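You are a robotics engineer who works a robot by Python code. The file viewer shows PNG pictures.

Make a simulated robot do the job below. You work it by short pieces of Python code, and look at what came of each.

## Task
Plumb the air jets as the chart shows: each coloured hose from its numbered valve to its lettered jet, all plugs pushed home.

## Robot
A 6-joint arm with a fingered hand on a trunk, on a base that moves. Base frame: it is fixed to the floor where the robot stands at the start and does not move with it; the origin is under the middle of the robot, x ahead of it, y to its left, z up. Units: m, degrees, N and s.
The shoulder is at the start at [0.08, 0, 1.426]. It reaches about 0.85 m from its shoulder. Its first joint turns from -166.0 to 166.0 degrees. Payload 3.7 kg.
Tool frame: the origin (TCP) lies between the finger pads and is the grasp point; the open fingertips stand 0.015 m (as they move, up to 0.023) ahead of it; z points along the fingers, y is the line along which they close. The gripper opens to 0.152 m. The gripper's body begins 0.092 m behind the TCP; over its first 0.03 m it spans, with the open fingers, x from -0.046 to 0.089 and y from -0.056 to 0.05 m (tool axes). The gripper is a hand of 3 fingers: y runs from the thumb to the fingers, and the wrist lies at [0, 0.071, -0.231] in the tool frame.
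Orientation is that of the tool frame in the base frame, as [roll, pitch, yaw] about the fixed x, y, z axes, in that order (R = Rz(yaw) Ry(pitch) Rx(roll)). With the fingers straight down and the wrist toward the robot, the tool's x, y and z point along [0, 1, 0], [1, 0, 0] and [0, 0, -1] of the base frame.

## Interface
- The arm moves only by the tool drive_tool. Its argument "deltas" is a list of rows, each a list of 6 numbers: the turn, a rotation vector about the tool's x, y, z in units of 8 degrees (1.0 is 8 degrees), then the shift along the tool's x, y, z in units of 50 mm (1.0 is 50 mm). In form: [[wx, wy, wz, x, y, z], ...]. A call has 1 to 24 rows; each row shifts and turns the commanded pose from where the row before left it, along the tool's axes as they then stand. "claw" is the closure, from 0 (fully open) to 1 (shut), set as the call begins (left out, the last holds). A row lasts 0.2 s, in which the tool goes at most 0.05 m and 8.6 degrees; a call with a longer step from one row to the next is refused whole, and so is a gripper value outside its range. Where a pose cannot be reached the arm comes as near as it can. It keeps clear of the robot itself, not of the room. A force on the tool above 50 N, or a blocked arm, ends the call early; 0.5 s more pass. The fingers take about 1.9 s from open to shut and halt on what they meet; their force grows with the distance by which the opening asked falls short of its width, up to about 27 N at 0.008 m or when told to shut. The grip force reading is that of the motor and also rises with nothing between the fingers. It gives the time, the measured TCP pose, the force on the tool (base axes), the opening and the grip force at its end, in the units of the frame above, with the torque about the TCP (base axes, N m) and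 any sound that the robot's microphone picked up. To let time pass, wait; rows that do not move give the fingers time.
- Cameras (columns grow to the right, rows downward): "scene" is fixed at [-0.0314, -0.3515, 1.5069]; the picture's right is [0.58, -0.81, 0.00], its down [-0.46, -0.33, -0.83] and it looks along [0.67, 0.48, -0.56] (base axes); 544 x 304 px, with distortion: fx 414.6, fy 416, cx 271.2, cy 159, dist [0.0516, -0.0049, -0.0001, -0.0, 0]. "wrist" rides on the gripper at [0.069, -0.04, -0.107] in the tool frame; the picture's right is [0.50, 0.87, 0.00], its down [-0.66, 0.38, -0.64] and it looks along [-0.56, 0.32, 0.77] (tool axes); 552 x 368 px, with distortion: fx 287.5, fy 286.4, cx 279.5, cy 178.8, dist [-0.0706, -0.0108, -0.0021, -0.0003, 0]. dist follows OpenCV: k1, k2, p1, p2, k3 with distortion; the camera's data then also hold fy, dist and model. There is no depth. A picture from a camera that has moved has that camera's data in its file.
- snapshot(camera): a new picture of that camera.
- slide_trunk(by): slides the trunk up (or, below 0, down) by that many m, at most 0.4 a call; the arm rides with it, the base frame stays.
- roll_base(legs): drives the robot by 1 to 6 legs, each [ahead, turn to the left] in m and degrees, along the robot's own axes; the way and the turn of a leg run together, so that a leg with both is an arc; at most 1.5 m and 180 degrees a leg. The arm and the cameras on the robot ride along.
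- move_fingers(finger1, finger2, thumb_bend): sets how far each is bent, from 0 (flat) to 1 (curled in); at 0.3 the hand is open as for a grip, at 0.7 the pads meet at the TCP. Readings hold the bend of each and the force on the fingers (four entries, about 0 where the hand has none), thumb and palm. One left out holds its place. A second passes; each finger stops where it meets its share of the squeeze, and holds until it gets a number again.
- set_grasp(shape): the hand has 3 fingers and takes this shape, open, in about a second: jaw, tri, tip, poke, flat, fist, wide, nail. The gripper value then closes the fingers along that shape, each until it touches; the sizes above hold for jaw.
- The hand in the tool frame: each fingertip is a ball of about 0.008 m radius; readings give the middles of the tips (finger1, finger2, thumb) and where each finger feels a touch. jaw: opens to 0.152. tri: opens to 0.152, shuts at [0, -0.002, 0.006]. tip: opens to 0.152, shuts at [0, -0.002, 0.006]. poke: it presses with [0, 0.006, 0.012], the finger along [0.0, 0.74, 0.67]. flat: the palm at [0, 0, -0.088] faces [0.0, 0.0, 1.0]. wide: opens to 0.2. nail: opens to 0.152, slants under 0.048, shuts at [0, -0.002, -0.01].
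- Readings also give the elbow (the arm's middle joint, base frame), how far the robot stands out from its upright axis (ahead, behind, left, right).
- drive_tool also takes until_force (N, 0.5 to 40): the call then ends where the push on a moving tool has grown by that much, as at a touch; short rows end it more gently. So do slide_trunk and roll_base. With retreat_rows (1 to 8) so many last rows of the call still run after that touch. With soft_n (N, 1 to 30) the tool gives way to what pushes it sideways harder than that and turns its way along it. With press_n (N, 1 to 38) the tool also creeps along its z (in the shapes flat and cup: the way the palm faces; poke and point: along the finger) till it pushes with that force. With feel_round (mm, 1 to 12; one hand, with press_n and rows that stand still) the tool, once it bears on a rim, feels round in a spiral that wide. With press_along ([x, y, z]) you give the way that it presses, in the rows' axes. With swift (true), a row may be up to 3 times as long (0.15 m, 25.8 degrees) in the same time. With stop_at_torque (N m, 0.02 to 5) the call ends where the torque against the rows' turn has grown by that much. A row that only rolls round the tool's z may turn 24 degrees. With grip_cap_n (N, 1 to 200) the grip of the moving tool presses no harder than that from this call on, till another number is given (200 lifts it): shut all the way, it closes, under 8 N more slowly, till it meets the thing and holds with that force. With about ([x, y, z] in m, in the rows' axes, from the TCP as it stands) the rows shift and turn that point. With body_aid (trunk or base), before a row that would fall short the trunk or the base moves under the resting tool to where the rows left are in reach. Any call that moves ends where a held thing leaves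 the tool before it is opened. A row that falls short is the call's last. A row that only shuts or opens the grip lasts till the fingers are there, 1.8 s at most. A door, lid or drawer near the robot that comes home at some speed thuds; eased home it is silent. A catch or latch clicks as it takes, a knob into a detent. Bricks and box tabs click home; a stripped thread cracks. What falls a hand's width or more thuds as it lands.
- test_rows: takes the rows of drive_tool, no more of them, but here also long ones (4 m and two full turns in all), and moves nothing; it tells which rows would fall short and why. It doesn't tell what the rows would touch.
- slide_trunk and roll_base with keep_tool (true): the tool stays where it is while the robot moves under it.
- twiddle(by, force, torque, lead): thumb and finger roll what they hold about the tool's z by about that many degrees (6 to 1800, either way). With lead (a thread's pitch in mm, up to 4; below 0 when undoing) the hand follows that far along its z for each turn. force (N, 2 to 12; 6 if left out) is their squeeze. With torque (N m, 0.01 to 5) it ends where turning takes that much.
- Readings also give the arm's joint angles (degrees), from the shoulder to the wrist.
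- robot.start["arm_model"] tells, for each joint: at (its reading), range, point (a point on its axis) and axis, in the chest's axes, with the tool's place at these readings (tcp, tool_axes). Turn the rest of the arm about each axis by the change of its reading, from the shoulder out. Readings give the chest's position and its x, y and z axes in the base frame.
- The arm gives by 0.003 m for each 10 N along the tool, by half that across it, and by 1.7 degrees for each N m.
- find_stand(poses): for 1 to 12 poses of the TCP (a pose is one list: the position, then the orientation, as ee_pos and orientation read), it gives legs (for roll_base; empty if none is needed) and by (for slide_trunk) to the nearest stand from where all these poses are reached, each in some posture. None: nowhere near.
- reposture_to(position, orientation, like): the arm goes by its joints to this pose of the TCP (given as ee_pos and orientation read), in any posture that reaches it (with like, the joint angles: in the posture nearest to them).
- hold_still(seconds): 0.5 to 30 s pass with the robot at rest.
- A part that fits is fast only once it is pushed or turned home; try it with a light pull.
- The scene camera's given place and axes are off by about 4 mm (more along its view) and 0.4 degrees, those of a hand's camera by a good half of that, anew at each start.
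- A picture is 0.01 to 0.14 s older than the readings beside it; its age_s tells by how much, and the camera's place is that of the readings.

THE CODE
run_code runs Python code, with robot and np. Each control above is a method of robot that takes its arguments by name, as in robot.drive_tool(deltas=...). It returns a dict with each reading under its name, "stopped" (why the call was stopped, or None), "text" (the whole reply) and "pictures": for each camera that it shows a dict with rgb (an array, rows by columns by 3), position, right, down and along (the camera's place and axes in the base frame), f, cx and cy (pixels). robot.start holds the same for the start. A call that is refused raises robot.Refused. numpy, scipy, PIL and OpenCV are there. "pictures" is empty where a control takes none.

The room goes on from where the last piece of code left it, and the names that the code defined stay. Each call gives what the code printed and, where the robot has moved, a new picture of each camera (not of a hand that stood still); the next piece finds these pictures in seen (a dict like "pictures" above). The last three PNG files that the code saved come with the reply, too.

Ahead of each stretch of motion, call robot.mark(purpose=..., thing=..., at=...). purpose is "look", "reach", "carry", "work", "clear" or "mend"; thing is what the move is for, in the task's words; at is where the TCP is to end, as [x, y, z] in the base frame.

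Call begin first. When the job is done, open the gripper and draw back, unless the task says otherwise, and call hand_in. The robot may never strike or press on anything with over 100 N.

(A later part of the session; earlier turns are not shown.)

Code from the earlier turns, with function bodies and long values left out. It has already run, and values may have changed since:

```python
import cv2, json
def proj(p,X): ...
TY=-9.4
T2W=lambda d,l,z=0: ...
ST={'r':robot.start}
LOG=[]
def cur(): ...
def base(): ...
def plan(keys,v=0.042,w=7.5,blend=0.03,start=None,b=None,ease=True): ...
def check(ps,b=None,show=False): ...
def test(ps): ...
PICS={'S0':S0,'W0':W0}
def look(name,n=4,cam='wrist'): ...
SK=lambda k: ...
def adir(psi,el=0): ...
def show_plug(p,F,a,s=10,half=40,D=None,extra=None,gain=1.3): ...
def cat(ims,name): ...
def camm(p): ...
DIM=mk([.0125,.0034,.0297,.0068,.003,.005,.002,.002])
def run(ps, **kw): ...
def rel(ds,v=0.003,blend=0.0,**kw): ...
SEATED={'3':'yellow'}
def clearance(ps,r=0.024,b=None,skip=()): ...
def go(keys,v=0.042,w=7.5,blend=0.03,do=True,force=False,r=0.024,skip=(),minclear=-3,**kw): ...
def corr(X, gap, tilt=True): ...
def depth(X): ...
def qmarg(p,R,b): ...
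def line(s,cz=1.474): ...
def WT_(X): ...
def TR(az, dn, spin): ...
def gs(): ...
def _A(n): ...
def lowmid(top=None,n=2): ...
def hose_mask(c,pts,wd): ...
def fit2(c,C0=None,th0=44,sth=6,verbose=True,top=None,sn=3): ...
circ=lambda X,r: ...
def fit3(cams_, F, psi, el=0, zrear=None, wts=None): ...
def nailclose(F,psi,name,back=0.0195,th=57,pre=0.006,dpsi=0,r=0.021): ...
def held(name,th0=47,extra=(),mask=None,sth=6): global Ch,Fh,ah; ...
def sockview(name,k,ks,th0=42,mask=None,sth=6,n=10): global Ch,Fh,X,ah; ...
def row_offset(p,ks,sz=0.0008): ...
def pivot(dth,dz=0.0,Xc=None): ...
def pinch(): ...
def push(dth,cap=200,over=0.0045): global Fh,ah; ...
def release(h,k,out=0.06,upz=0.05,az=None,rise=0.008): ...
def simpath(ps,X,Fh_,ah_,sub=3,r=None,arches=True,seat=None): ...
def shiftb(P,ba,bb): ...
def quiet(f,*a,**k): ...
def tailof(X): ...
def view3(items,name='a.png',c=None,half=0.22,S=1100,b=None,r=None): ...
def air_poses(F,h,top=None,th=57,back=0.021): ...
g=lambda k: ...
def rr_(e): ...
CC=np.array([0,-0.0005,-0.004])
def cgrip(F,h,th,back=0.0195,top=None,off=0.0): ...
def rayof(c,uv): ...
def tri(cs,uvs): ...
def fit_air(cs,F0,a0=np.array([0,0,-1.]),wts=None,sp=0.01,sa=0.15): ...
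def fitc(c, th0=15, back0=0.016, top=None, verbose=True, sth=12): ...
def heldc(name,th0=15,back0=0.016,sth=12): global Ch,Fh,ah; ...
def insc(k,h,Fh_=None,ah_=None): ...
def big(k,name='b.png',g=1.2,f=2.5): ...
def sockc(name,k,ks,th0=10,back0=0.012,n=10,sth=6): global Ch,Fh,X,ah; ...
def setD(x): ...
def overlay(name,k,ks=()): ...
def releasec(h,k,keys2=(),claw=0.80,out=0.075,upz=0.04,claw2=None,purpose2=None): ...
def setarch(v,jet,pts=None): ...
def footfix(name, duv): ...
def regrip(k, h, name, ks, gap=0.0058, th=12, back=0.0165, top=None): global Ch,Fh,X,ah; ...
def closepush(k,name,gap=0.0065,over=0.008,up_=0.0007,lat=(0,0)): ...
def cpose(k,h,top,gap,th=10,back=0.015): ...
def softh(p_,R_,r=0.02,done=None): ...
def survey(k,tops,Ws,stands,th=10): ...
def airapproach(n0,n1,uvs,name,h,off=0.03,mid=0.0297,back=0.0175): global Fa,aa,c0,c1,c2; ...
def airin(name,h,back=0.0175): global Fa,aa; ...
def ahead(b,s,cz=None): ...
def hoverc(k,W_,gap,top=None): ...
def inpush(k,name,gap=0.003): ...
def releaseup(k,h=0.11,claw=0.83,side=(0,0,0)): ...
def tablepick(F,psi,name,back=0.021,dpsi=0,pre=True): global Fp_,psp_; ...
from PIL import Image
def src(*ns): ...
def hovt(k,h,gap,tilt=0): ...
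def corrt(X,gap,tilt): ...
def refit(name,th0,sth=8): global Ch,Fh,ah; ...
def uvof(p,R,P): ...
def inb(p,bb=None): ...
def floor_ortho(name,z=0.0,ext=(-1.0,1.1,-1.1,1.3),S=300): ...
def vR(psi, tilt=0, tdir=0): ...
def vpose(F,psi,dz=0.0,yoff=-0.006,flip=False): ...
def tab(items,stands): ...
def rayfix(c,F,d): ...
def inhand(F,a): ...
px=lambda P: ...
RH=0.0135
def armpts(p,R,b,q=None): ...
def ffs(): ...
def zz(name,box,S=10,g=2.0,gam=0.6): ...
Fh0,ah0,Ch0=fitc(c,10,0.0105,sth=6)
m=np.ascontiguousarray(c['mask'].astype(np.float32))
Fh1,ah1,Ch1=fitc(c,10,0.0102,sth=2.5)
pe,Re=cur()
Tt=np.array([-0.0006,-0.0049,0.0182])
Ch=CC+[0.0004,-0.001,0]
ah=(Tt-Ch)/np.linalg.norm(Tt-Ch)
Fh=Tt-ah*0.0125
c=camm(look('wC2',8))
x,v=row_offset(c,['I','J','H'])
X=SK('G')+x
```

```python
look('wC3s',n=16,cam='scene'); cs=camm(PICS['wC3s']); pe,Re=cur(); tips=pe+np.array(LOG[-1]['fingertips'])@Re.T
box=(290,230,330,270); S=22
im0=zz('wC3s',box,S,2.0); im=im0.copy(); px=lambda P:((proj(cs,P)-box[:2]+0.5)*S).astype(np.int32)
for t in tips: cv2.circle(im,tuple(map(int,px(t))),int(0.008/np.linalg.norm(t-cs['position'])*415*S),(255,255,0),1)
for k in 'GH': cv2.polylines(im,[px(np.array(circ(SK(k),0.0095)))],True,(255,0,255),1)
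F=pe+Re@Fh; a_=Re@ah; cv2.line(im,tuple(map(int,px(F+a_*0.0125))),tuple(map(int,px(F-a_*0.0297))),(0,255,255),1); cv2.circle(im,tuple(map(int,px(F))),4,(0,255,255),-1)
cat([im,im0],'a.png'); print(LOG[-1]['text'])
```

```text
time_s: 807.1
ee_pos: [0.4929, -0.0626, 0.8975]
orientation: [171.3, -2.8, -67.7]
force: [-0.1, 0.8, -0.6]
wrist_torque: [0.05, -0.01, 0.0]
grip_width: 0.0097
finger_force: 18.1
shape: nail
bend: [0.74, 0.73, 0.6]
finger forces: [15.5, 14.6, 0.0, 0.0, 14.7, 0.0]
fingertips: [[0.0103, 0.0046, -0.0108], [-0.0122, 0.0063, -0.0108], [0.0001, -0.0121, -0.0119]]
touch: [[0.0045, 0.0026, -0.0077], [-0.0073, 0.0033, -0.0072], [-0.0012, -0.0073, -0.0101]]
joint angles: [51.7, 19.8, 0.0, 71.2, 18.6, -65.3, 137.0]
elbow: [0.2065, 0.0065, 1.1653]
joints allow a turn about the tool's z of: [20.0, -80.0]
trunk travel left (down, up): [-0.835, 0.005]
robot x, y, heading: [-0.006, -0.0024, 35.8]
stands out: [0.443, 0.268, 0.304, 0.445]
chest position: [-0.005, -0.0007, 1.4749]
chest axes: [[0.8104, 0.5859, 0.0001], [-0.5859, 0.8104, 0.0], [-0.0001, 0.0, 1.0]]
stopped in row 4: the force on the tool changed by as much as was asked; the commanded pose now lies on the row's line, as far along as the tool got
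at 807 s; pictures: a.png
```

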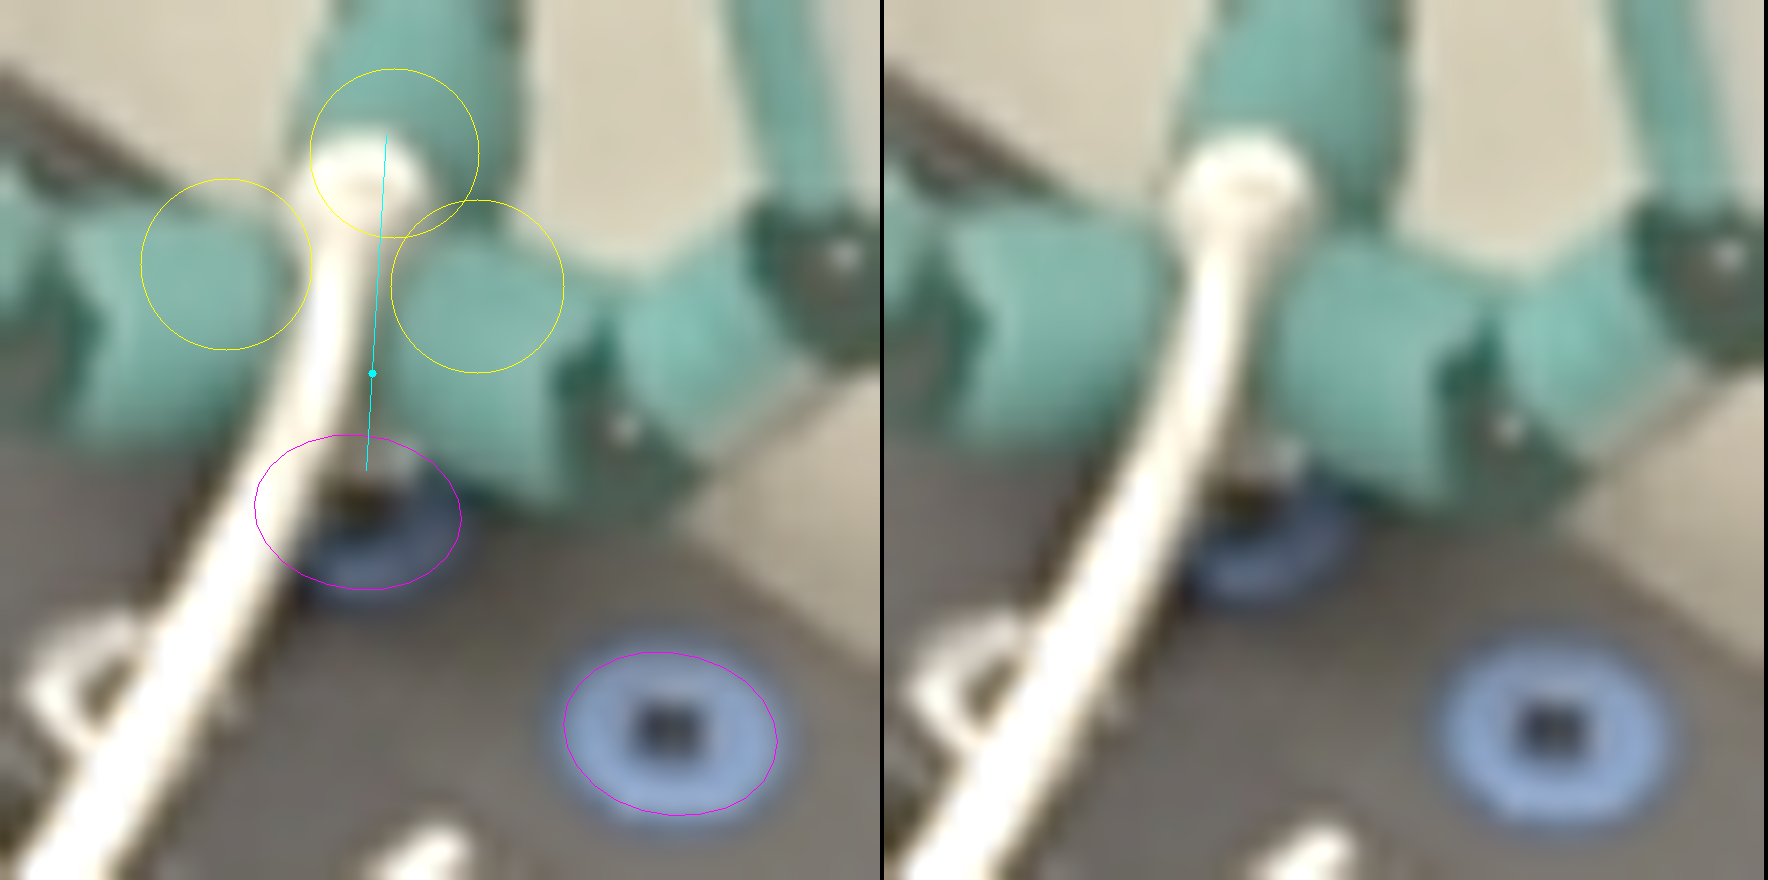

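```python
pe,Re=cur(); Fh=Fh+ah*0.002
d=Re@(np.array([-0.5,-0.87,0])*0.0015+np.array([-0.87,0.5,0])*0.0007); d[2]=0
r=rel([d+[0,0,0.0005],d+[0,0,-0.009]],v=0.0018,until_force=5); gs()
look('wC4',8); overlay('wC4','G')
```

```text
t 808.6 pos [0.4922, -0.0619, 0.8972] ori [171.3, -2.8, -67.7] F [-0.2, -0.7, 0.5] ff [15.9, 14.6, 14.4, 0.0] chz 1.4749 stop stopped in row 5: the force on the tool changed by as much a []
[15.9, 14.6, 14.4] [[9.8, 5.4, -10.8], [-12.2, 6.3, -10.8], [0.1, -12.1, -11.9]] [[4.8, 2.8, -8.7], [-6.4, 4.0, -7.7], [-1.1, -7.1, -8.6]]
tip rel [0.4 0.3 0.9] tilt 0.3
at 809 s; pictures: scene, wrist, a.png
```

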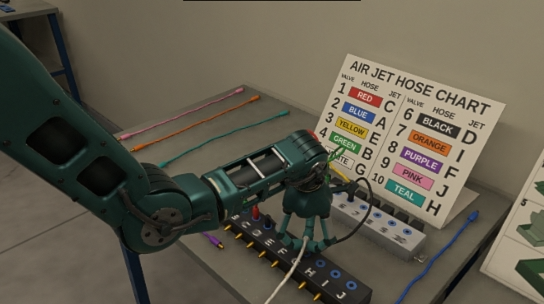

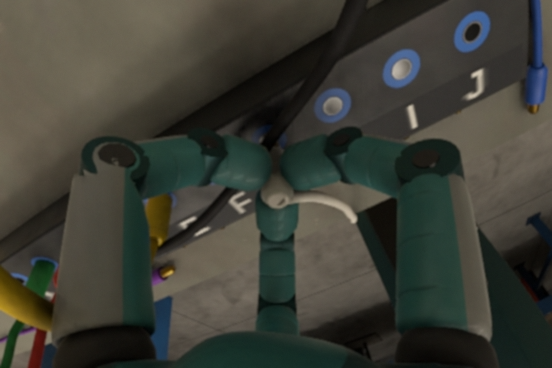

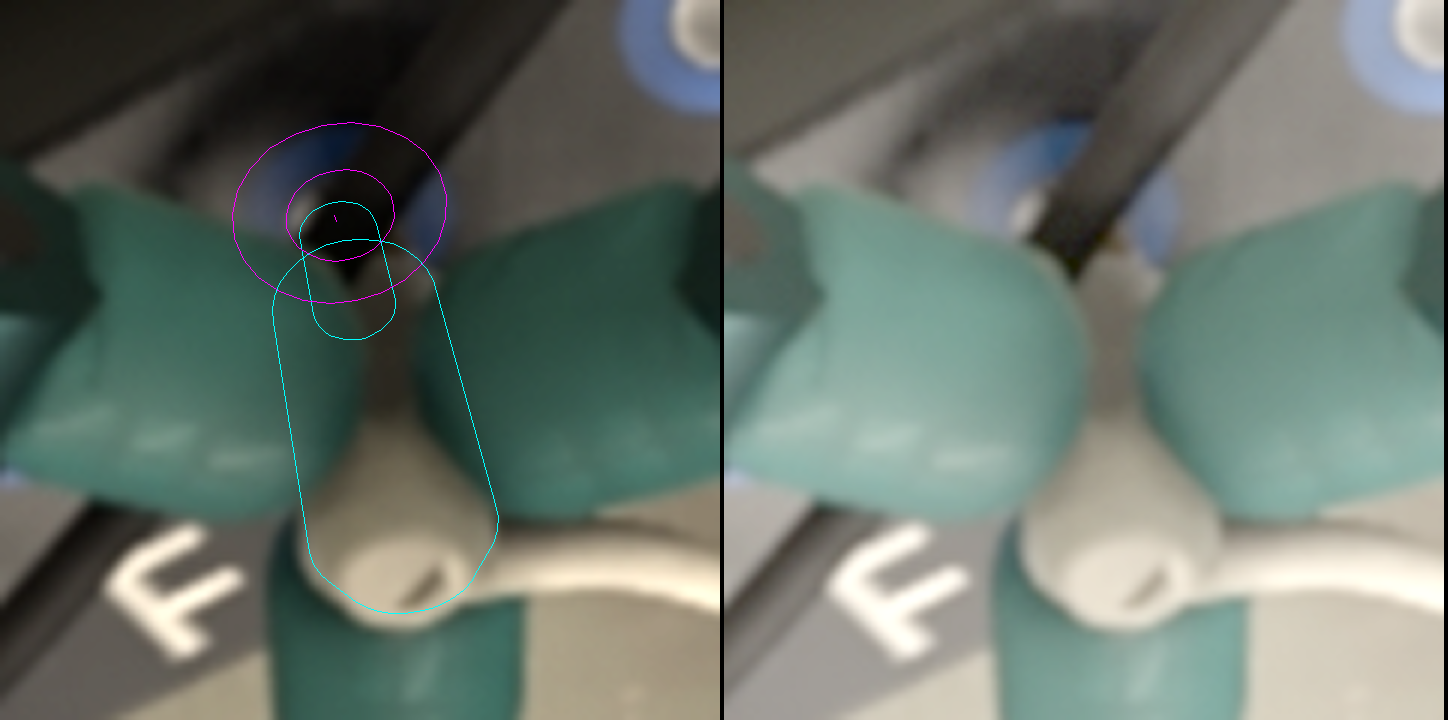

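```python
print(np.round(d*1e3,1), np.round((ST['cmd'][0]-cur()[0])*1e3,1))
def circum(n=4):
    T=np.mean([L['touch'] for L in LOG[-n:] if L.get('touch') and all(L['touch'])],0); A=2*(T[1:,:2]-T[0,:2]); bb_=(T[1:,:2]**2).sum(1)-(T[0,:2]**2).sum(); c_=np.linalg.solve(A,bb_); return np.r_[c_,T[:,2].mean()],np.linalg.norm(T[0,:2]-c_)
print(circum(6))
look('wC4s',n=16,cam='scene'); box=(296,240,322,266)
cat([zz('wC3s',box,30,2.6),zz('wC4s',box,30,2.6)],'a.png')
cat([zz('wC3',(250,120,300,170),15,3.0),zz('wC4',(250,120,300,170),15,3.0)],'b.png')
```

```text
[0.4 1.6 0. ] [-0.7  0.7 -1.6]
(array([-0.0014, -0.0003, -0.0084]), np.float64(0.006709825955936504))
at 809 s; pictures: a.png, b.png
```

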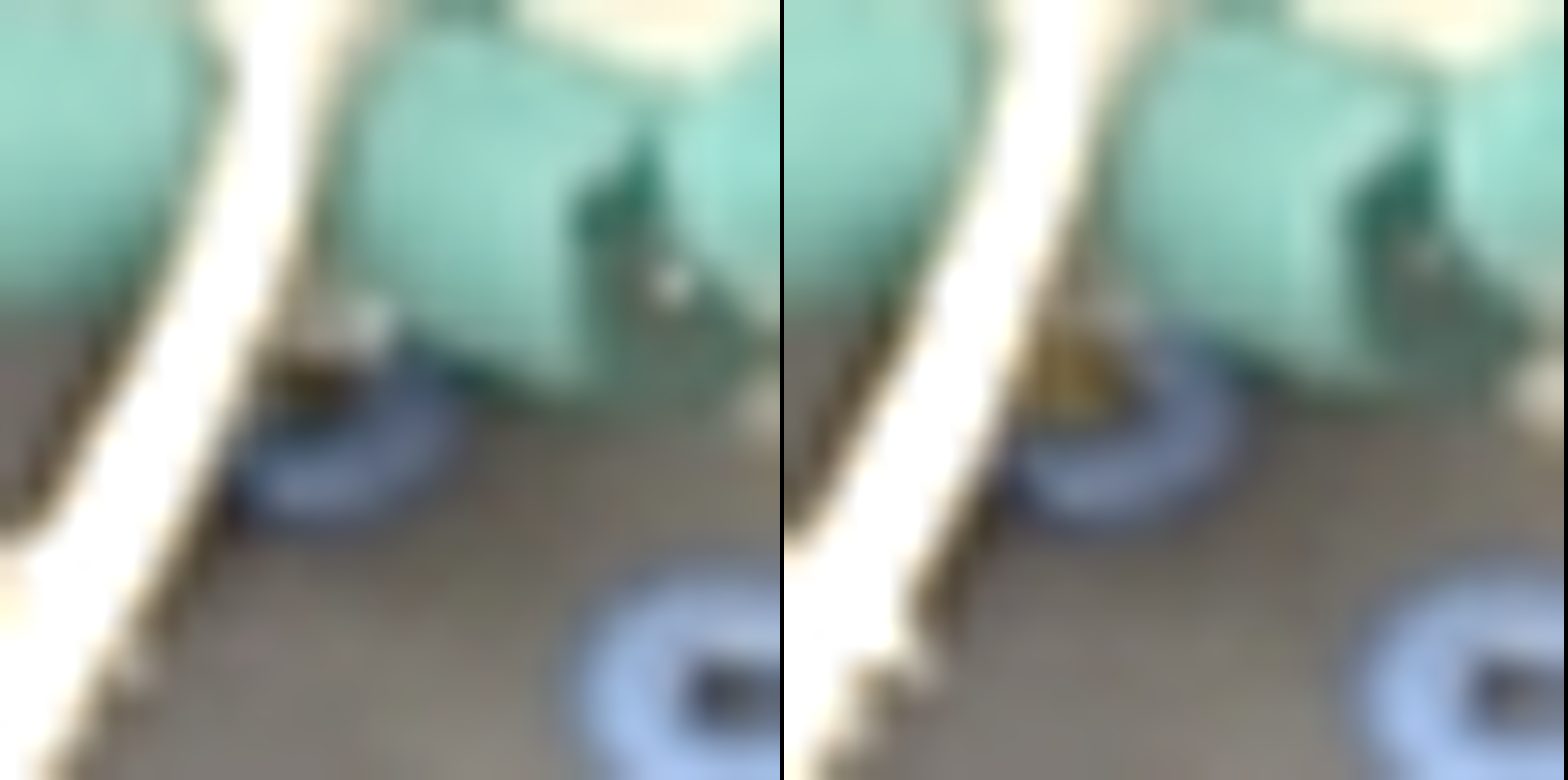

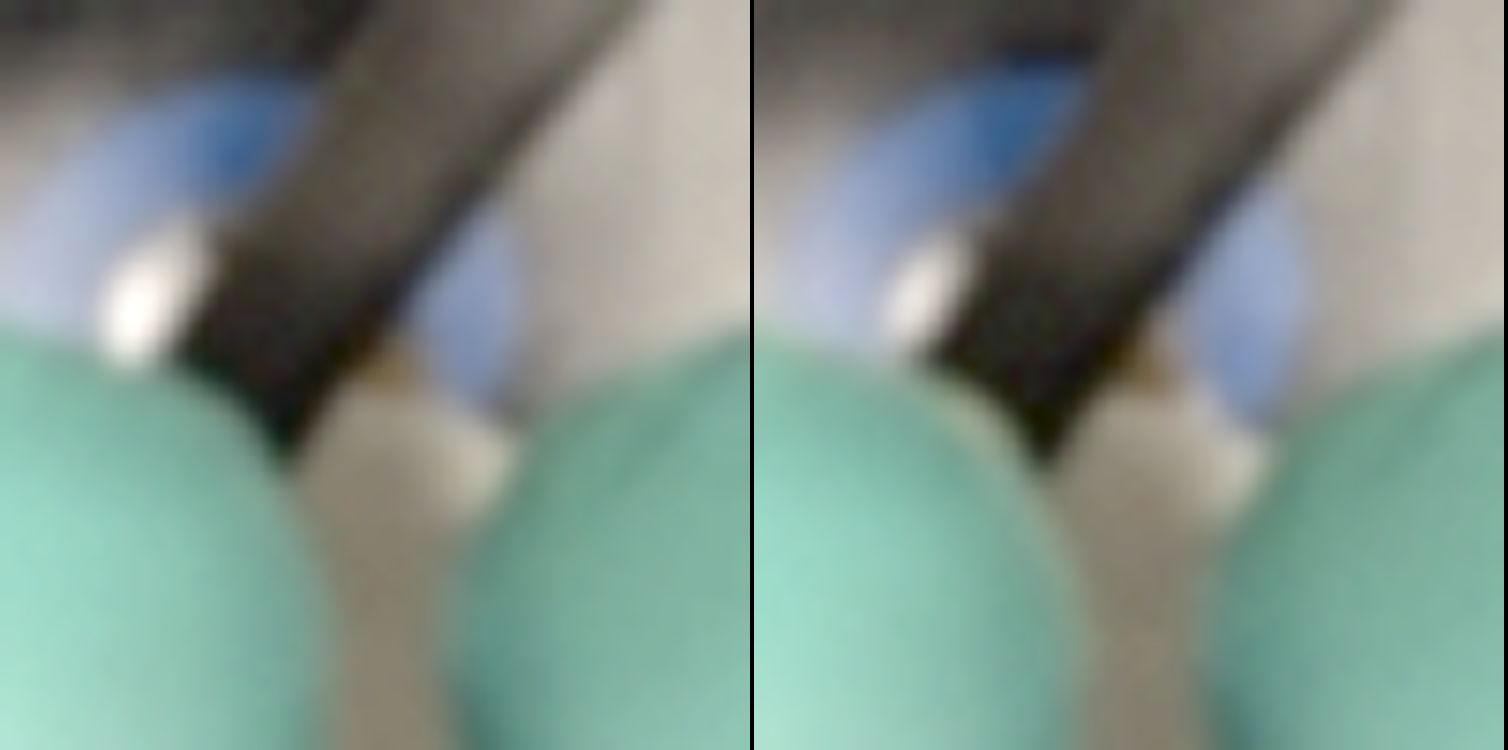

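```python
pe,Re=cur(); Ch=np.array([-0.0014,-0.0003,-0.0084]); ah=np.array([-0.03,-0.15,0.988]); ah/=np.linalg.norm(ah); Fh=Ch+ah*0.0175; print(np.round((Fh+ah*0.0125)*1e3,1)); depth(X)
d=Re@np.array([0.87,-0.5,0])*0.0021; d[2]=0; print(np.round(d*1e3,1))
r=rel([(0,0,0.0016),d+[0,0,0.0016],d+[0,0,-0.008]],v=0.0018,until_force=5); gs()
look('wC5',8); overlay('wC5','G')
```

```text
[-2.3 -4.8 21.2]
tip rel [-0.7  1.5 -0.1]
[ 1.7 -1.3  0. ]
t 810.8 pos [0.4942, -0.0621, 0.8911] ori [171.3, -2.8, -67.7] F [0.1, 1.0, -0.8] ff [15.0, 14.0, 15.7, 0.0] chz 1.4749 stop stopped in row 8: the force on the tool changed by as much a []
[15.0, 14.0, 15.7] [[9.7, 6.5, -9.6], [-12.2, 6.3, -10.8], [0.1, -12.1, -11.9]] [[5.3, 2.5, -9.2], [-6.8, 3.8, -7.8], [-0.9, -8.0, -8.1]]
tip rel [ 1.3  1.3 -6.2] tilt 1.1
at 811 s; pictures: scene, wrist, a.png
```

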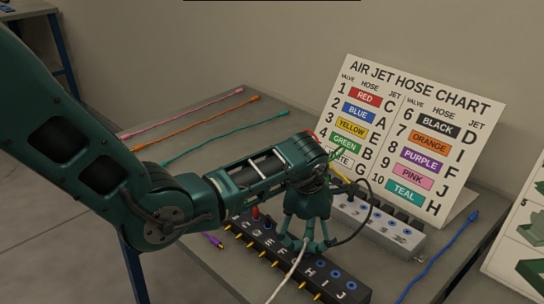

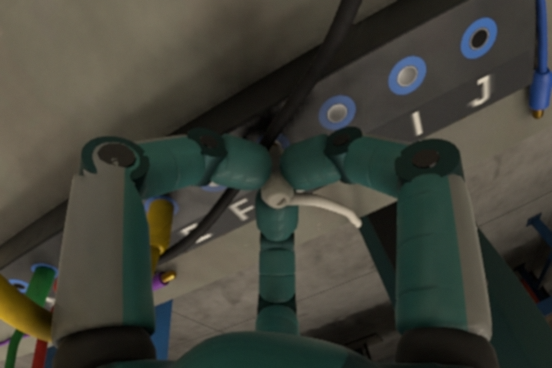

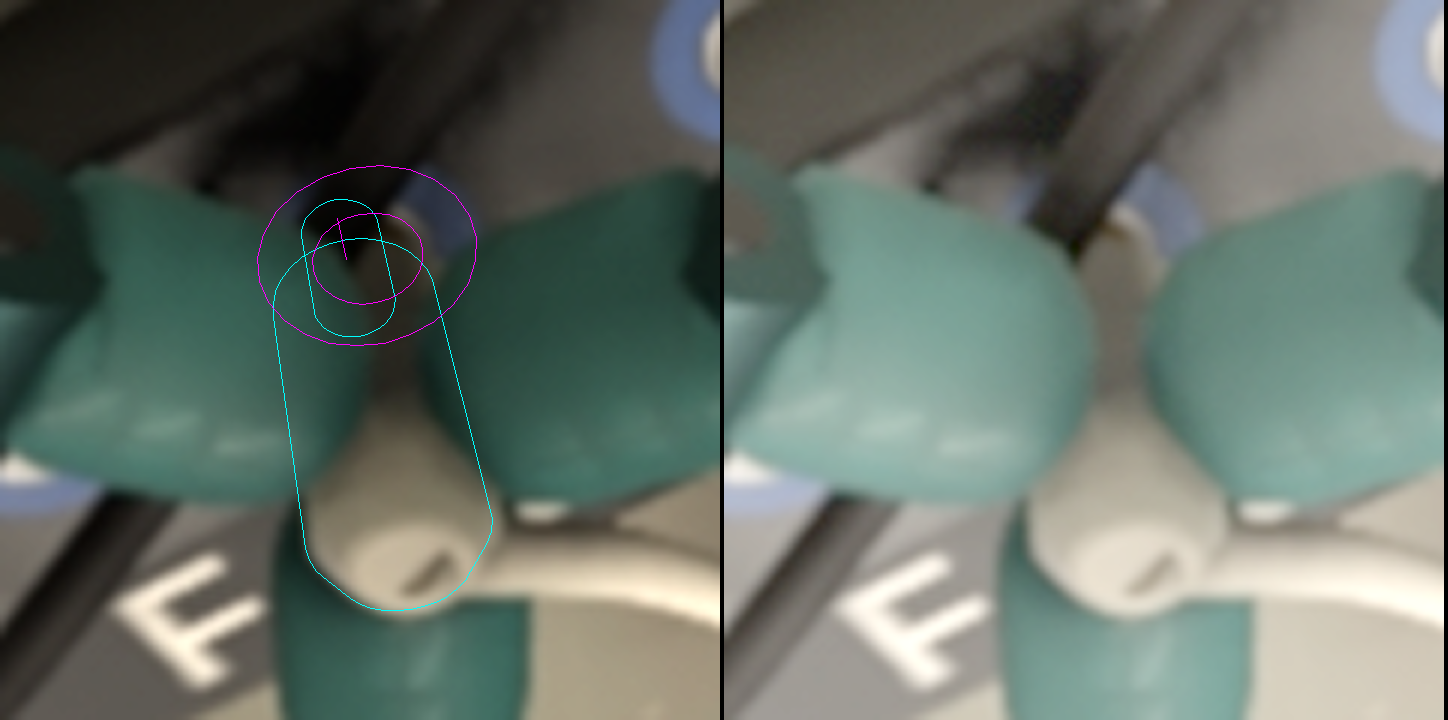

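```python
r=rel([(0,0,-0.0063-0.0072)],v=0.002,until_force=24,claw=1.0,grip_cap_n=200); print('snap' in r['text']); gs()
look('wC6',8); overlay('wC6','G'); look('wC6s',n=8,cam='scene'); Image.fromarray(zz('wC6s',(280,225,340,275),16,2.0)).save('b.png')
```

```text
t 812.6 pos [0.4941, -0.0627, 0.8881] ori [171.8, -2.9, -67.6] F [-4.3, 2.0, 19.7] ff [25.1, 27.7, 28.5, 0.0] chz 1.4747 stop  []
False
[25.1, 27.7, 28.5] [[9.7, 5.6, -11.5], [-12.2, 6.3, -10.8], [0.0, -12.2, -11.1]] [[4.9, 2.5, -7.0], [-6.2, 2.4, -5.2], [-1.0, -7.6, -6.0]]
tip rel [ 1.4  0.8 -9.2] tilt 1.3
at 813 s; pictures: scene, wrist, a.png, b.png
```

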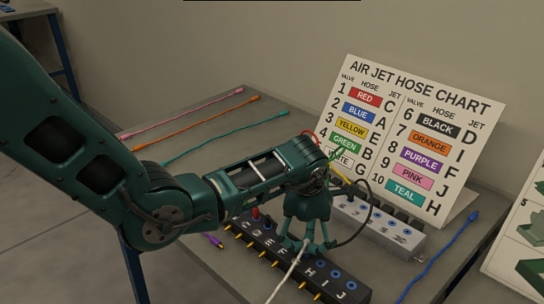

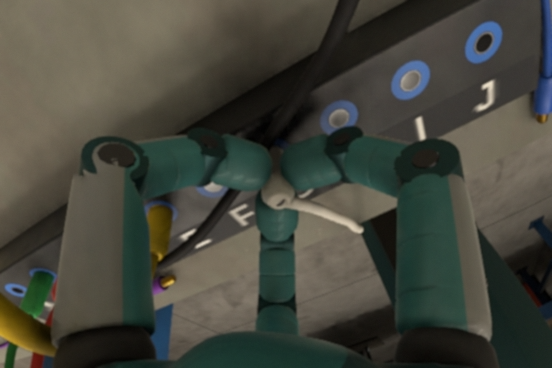

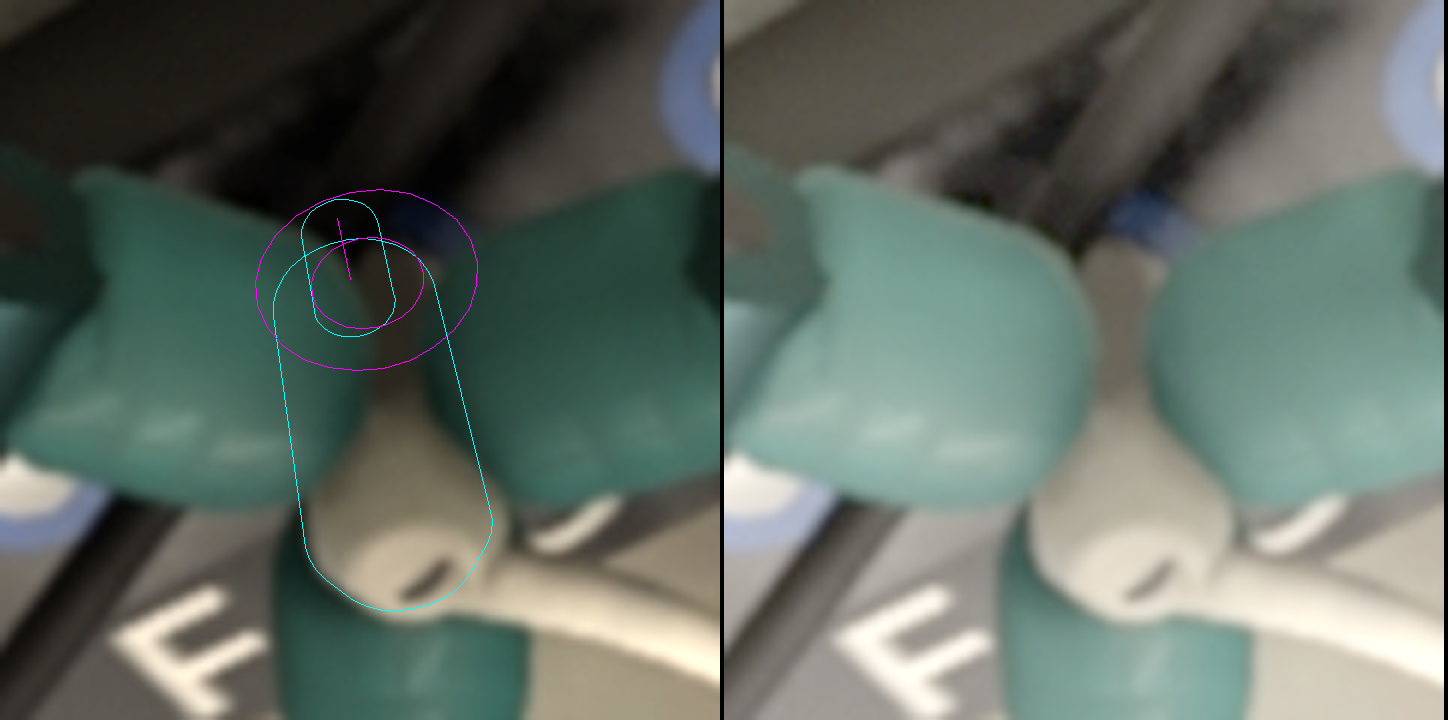

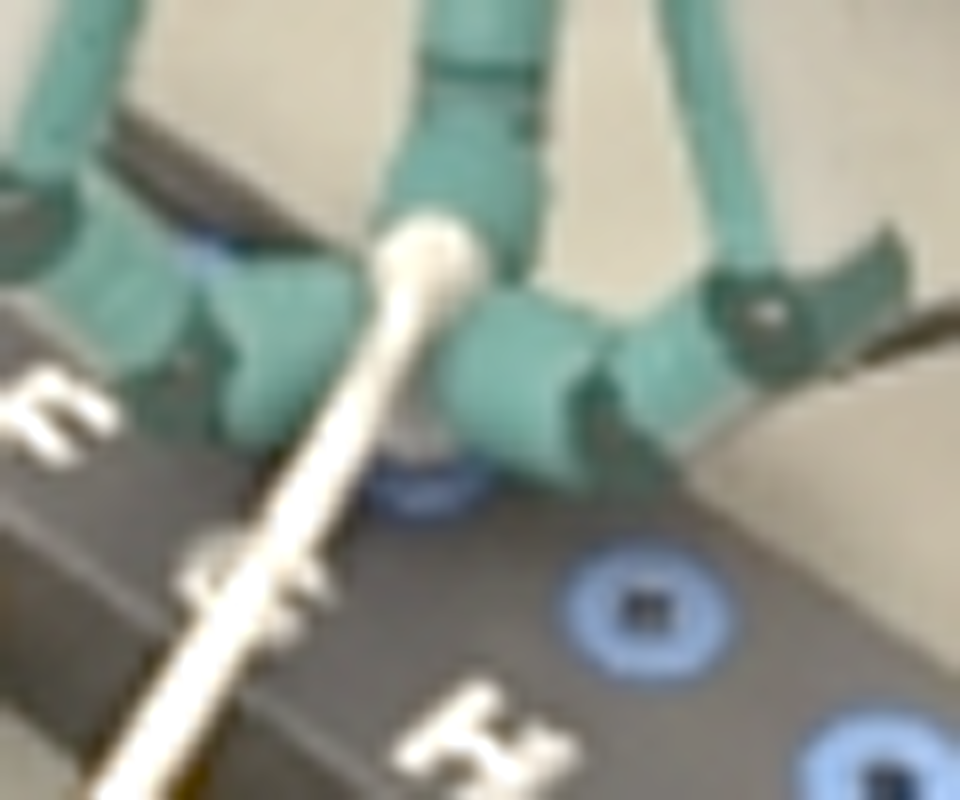

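```python
r=rel([(-0.0008,0.0002,-0.0035)],v=0.0012,until_force=9); print('snap' in r['text']); gs()
look('wC7',8); overlay('wC7','G'); look('wC7s',n=8,cam='scene'); Image.fromarray(zz('wC7s',(280,225,340,275),16,2.0)).save('b.png')
```

```text
t 813.5 pos [0.4937, -0.063, 0.8839] ori [171.7, -2.9, -67.6] F [-2.4, 0.9, 14.4] ff [25.8, 27.0, 27.3, 0.0] chz 1.475 stop  ['heard: snap']
True
[25.8, 27.0, 27.3] [[9.7, 5.6, -11.5], [-12.2, 6.3, -10.8], [0.0, -12.2, -11.1]] [[5.3, 3.2, -6.9], [-7.2, 3.0, -6.0], [-1.2, -7.9, -6.6]]
tip rel [  1.    0.4 -13.4] tilt 1.2
at 814 s; pictures: scene, wrist, a.png, b.png
```

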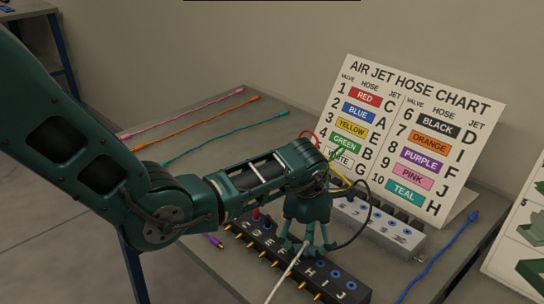

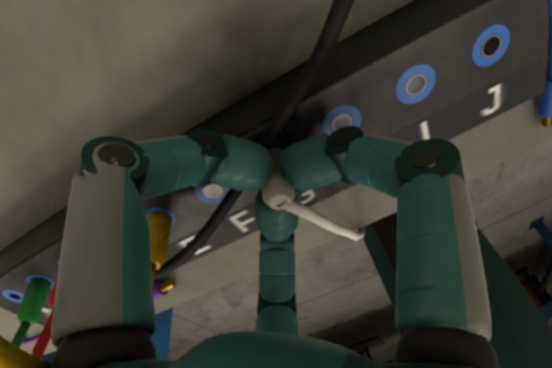

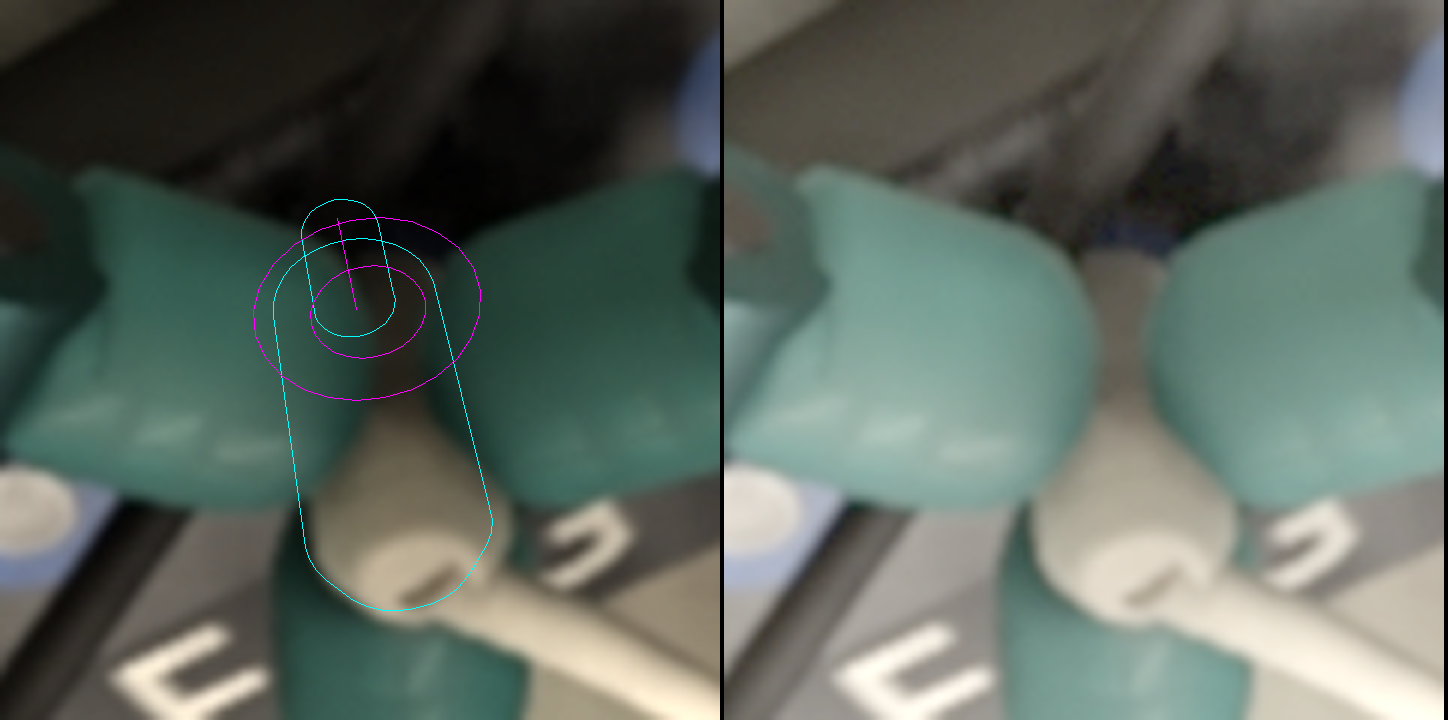

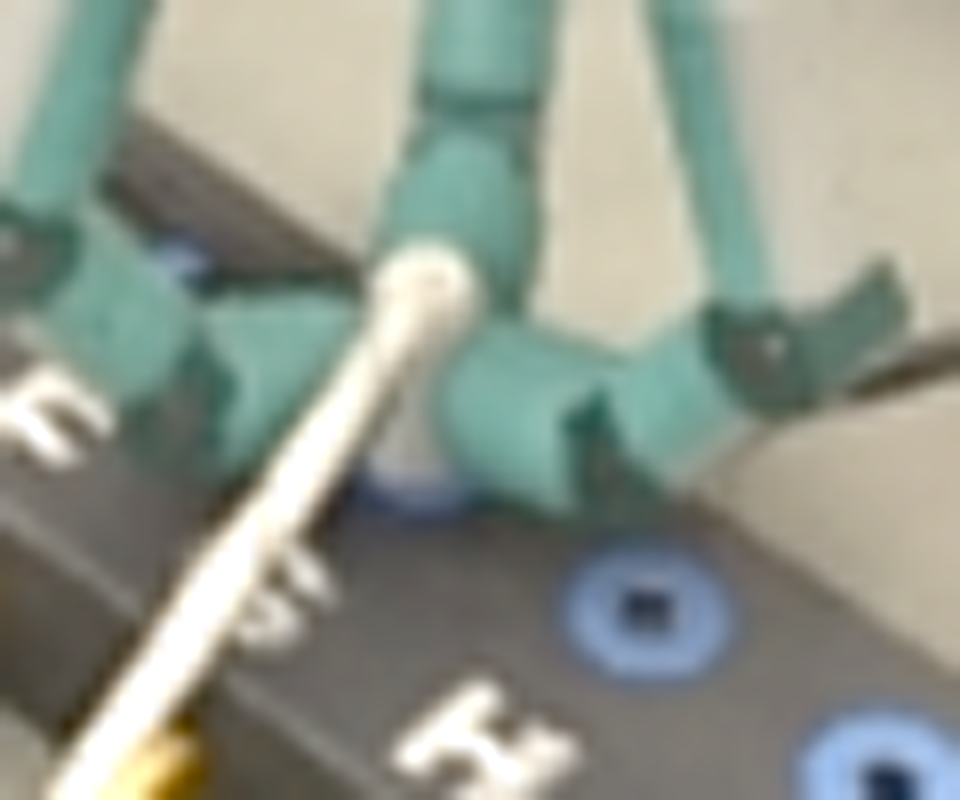

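```python
SEATED['G']='white'; print(SEATED)
DIM0=dict(DIM)
for k in DIM: DIM[k]=DIM0[k]*1.035
look('wC7s',n=4,cam='scene'); big('wC7s','b.png',g=1.3)
items=[]
for h in (125,150,180,200):
  for th in (20,30): items.append(('air h%d th%d'%(h,th),cgrip(T2W(0.315,0.04,0.55),h,th,0.012)[:2]))
tab(items,[(-0.29,1.22),(-0.29,1.15),(-0.38,1.22),(-0.38,1.15),(-0.45,1.15),(-0.45,1.1)])
survey('5',['th'],[105,120,135,180,240],[line(-0.29),line(-0.15),line(-0.075),line(0.0)])
```

```text
{'3': 'yellow', 'E': 'yellow', 'D': 'black', '6': 'black', 'C': 'red', '1': 'red', 'B': 'green', '4': 'green', 'G': 'white'}
                          s-0.29 z1.22   s-0.29 z1.15   s-0.38 z1.22   s-0.38 z1.15   s-0.45 z1.15   s-0.45 z1.10   
air h125 th20              14  -92   53    8 -107   58   25  -87   64   12 -103   69   18  -97   73    8 -107   77  {'table': (-14, 'wrist')}
air h125 th30              11  -84   61    9  -99   64   23  -81   71   18  -97   74   22  -93   78   11 -104   80  {'table': (10, 'wrist')}
air h150 th20              14  -98   28    2 -113   31   21  -94   40    5 -110   43   10 -105   49   -0 -115   52  {'table': (-11, 'wrist')}
air h150 th30               9  -87   33    7 -102   35   20  -86   45   14 -101   47   17  -98   52    6 -109   54  {'table': (24, 'wrist')}
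air h180 th20              14 -100   -3   -1 -116   -3   16  -99    9    0 -115   10    4 -111   17   -7 -122   18  {'table': (-10, 'wrist')}
air h180 th30               9  -89   -3    7 -104   -3   17  -89   11   10 -105   11   13 -102   18    2 -113   19  {'table': (31, 'wrist')}
air h200 th20              14  -99  -23    1 -114  -26   16  -99  -11    0 -115  -12    3 -112   -5   -7 -122   -5  {'table': (-11, 'wrist')}
air h200 th30              10  -88  -27    9 -103  -28   18  -89  -13   11 -104  -13   12 -103   -5    1 -114   -6  {'table': (28, 'wrist')}
th W 105  -99                              | -99                              |  12   56   40   37  -30  -67 -105|  34   63   29   58  -26  -72 -117 (-7, 'th') None 6:cam2
th W 120  -99                              | -99                              |  20   56   38   42  -26  -62 -121|  32   64   28   60  -21  -66 -133 (2, 'th') None 6:cam17
th W 135  -99                              | -99                              |  25   57   36   45  -19  -57 -139|  19   65   27   62  -14  -62 -150 (-5, 'f2') None 6:cam0 4:f21
th W 180  -99                              | -99                              |   7   59   35   47    9  -53  163|  15   68   27   62   12  -61  155 (1, 'f2') None 6:f12 4:palm8
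th W 240  -99                              | -99                              | -99   62   43   32   31  -70   94|  23   70   32   52   30  -82   92 (2, 'th') None 4:palm14
at 814 s; pictures: b.png
```

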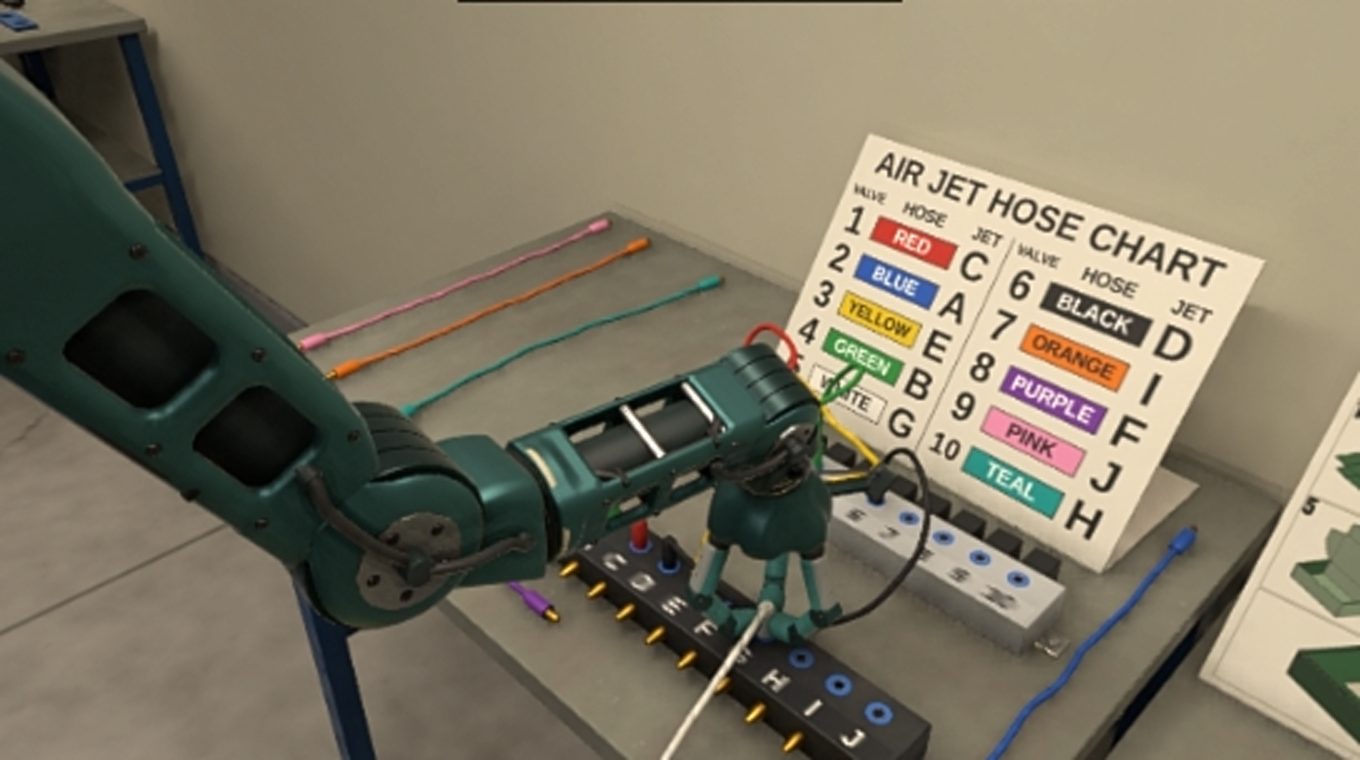

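```python
b=base(); pe,Re=cur(); pc,Rc0=ST['cmd']; base_=pe+[0,0,0.0008]
F0=T2W(0.312,0.04,0.55); pk=cgrip(F0,150,28,0.012); pre=(pk[0]+adir(150+TY)*0.065+[0,0,0.012+0.255],pk[1]); print(np.round(WT_(pre[0]),3),qmarg(*pre,b))
ks=[(base_+[0,0,0.04],Rc0),(T2W(0.45,0.01,0.965),TR(25,76,-15)),(T2W(0.31,0.04,0.955),TR(-5,64,-95)),pre]
ps=plan(ks,v=0.035,blend=0.03,start=(base_+[0,0,0.008],Rc0)); print(check(ps),clearance(ps[1:],0.024,skip=('G',))); print([int(qmarg(p,R,b)[0]) for p,R in ps]); print(test([ST['cmd']]+ps).split('\n')[0])
```

```text
[0.258 0.071 0.826] (np.float64(-0.6950813916430515), array([ 32.1568, -19.1961,  99.4746,   8.154 , -89.1117,  42.3457]))
rows 21 margin 20 maxstep 10 minJ6 64 end [ 32. -19.  99.   8. -89.  42.] {'jets': (34, 'th')}
[33, 33, 29, 24, 21, 19, 17, 16, 14, 13, 12, 11, 9, 7, 5, 4, 2, 1, 0, 0, 0, 0]
every row is in reach
at 814 s; pictures: scene, wrist
```

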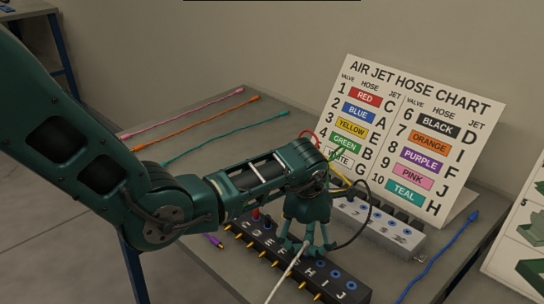

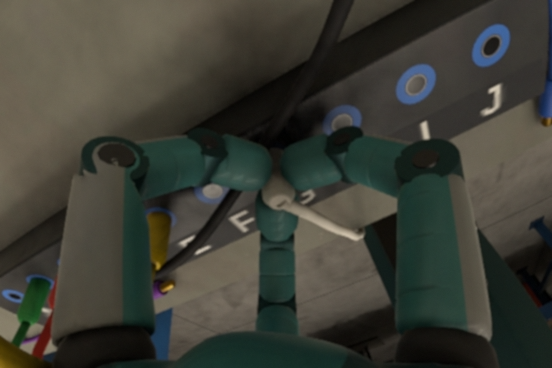

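```python
b1=ahead(b,-0.09); preH=shiftb((pre[0]+[0,0,0.06],pre[1]),b1,b); print(np.round(WT_(preH[0]),3),qmarg(*preH,b))
robot.mark(purpose='clear',thing='white hose, plug in G',at=[float(x) for x in base_+[0,0,0.06]])
run([(pc,Rc0),(base_,Rc0)]+[(base_+[0,0,0.008*u],Rc0) for u in (0.1,0.5,1)],claw=0.80,grip_cap_n=200); gs()
ps=plan([(base_+[0,0,0.04],Rc0),(T2W(0.455,0.015,0.965),TR(25,76,-15)),(T2W(0.36,0.08,0.945),TR(-5,66,-95)),preH],v=0.035,blend=0.03,start=ST['cmd']); print(check(ps),clearance(ps[1:],0.024,skip=('G',))); print([int(qmarg(p,R,b)[0]) for p,R in ps])
run(ps[:4]); robot.mark(purpose='reach',thing='white hose, hanging second plug',at=[float(x) for x in pk[0]]); run(ps[3:],claw=0.78)
r=robot.roll_base(legs=[[-0.09,0]]); ST['cmd']=cur(); look('w2H0',6); look('w2H0s',cam='scene')
big('w2H0','b.png',g=1.5); big('w2H0s','a.png',g=1.3); print(np.round(WT_(cur()[0]),3))
```

```text
[0.321 0.135 0.886] (np.float64(9.98377149681157), array([  21.275 ,   -7.5656,  103.0969,    9.904 , -102.4778,   55.5416]))
t 815.0 pos [0.4956, -0.0631, 0.8929] ori [171.1, -3.1, -67.3] F [-1.9, 1.5, -2.4] ff [0.0, 0.0, 0.0, 0.1] chz 1.4747 stop  []
[0.0, 0.0, 0.0] [[20.6, 12.2, -10.6], [-20.1, 11.8, -10.2], [-0.3, -27.8, -10.2]] []
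rows 21 margin 13 maxstep 10 minJ6 64 end [  21.   -8.  104.   10. -102.   56.] {'jets': (34, 'th')}
[33, 33, 29, 25, 21, 19, 18, 17, 16, 14, 12, 11, 9, 8, 8, 7, 7, 8, 8, 8, 9, 9]
t 816.3 pos [0.4713, -0.0625, 0.9455] ori [-177.4, -2.9, -63.7] F [-0.3, 0.0, 0.2] ff [0.0, 0.0, 0.0, 0.1] chz 1.4748 stop  []
t 820.3 pos [0.3382, 0.082, 0.8872] ori [151.9, 0.1, 50.4] F [0.0, 0.9, 0.6] ff [0.1, 0.0, 0.0, 0.1] chz 1.4752 stop  []
[0.32  0.136 0.887]
at 822 s; pictures: scene, wrist, b.png, a.png
```

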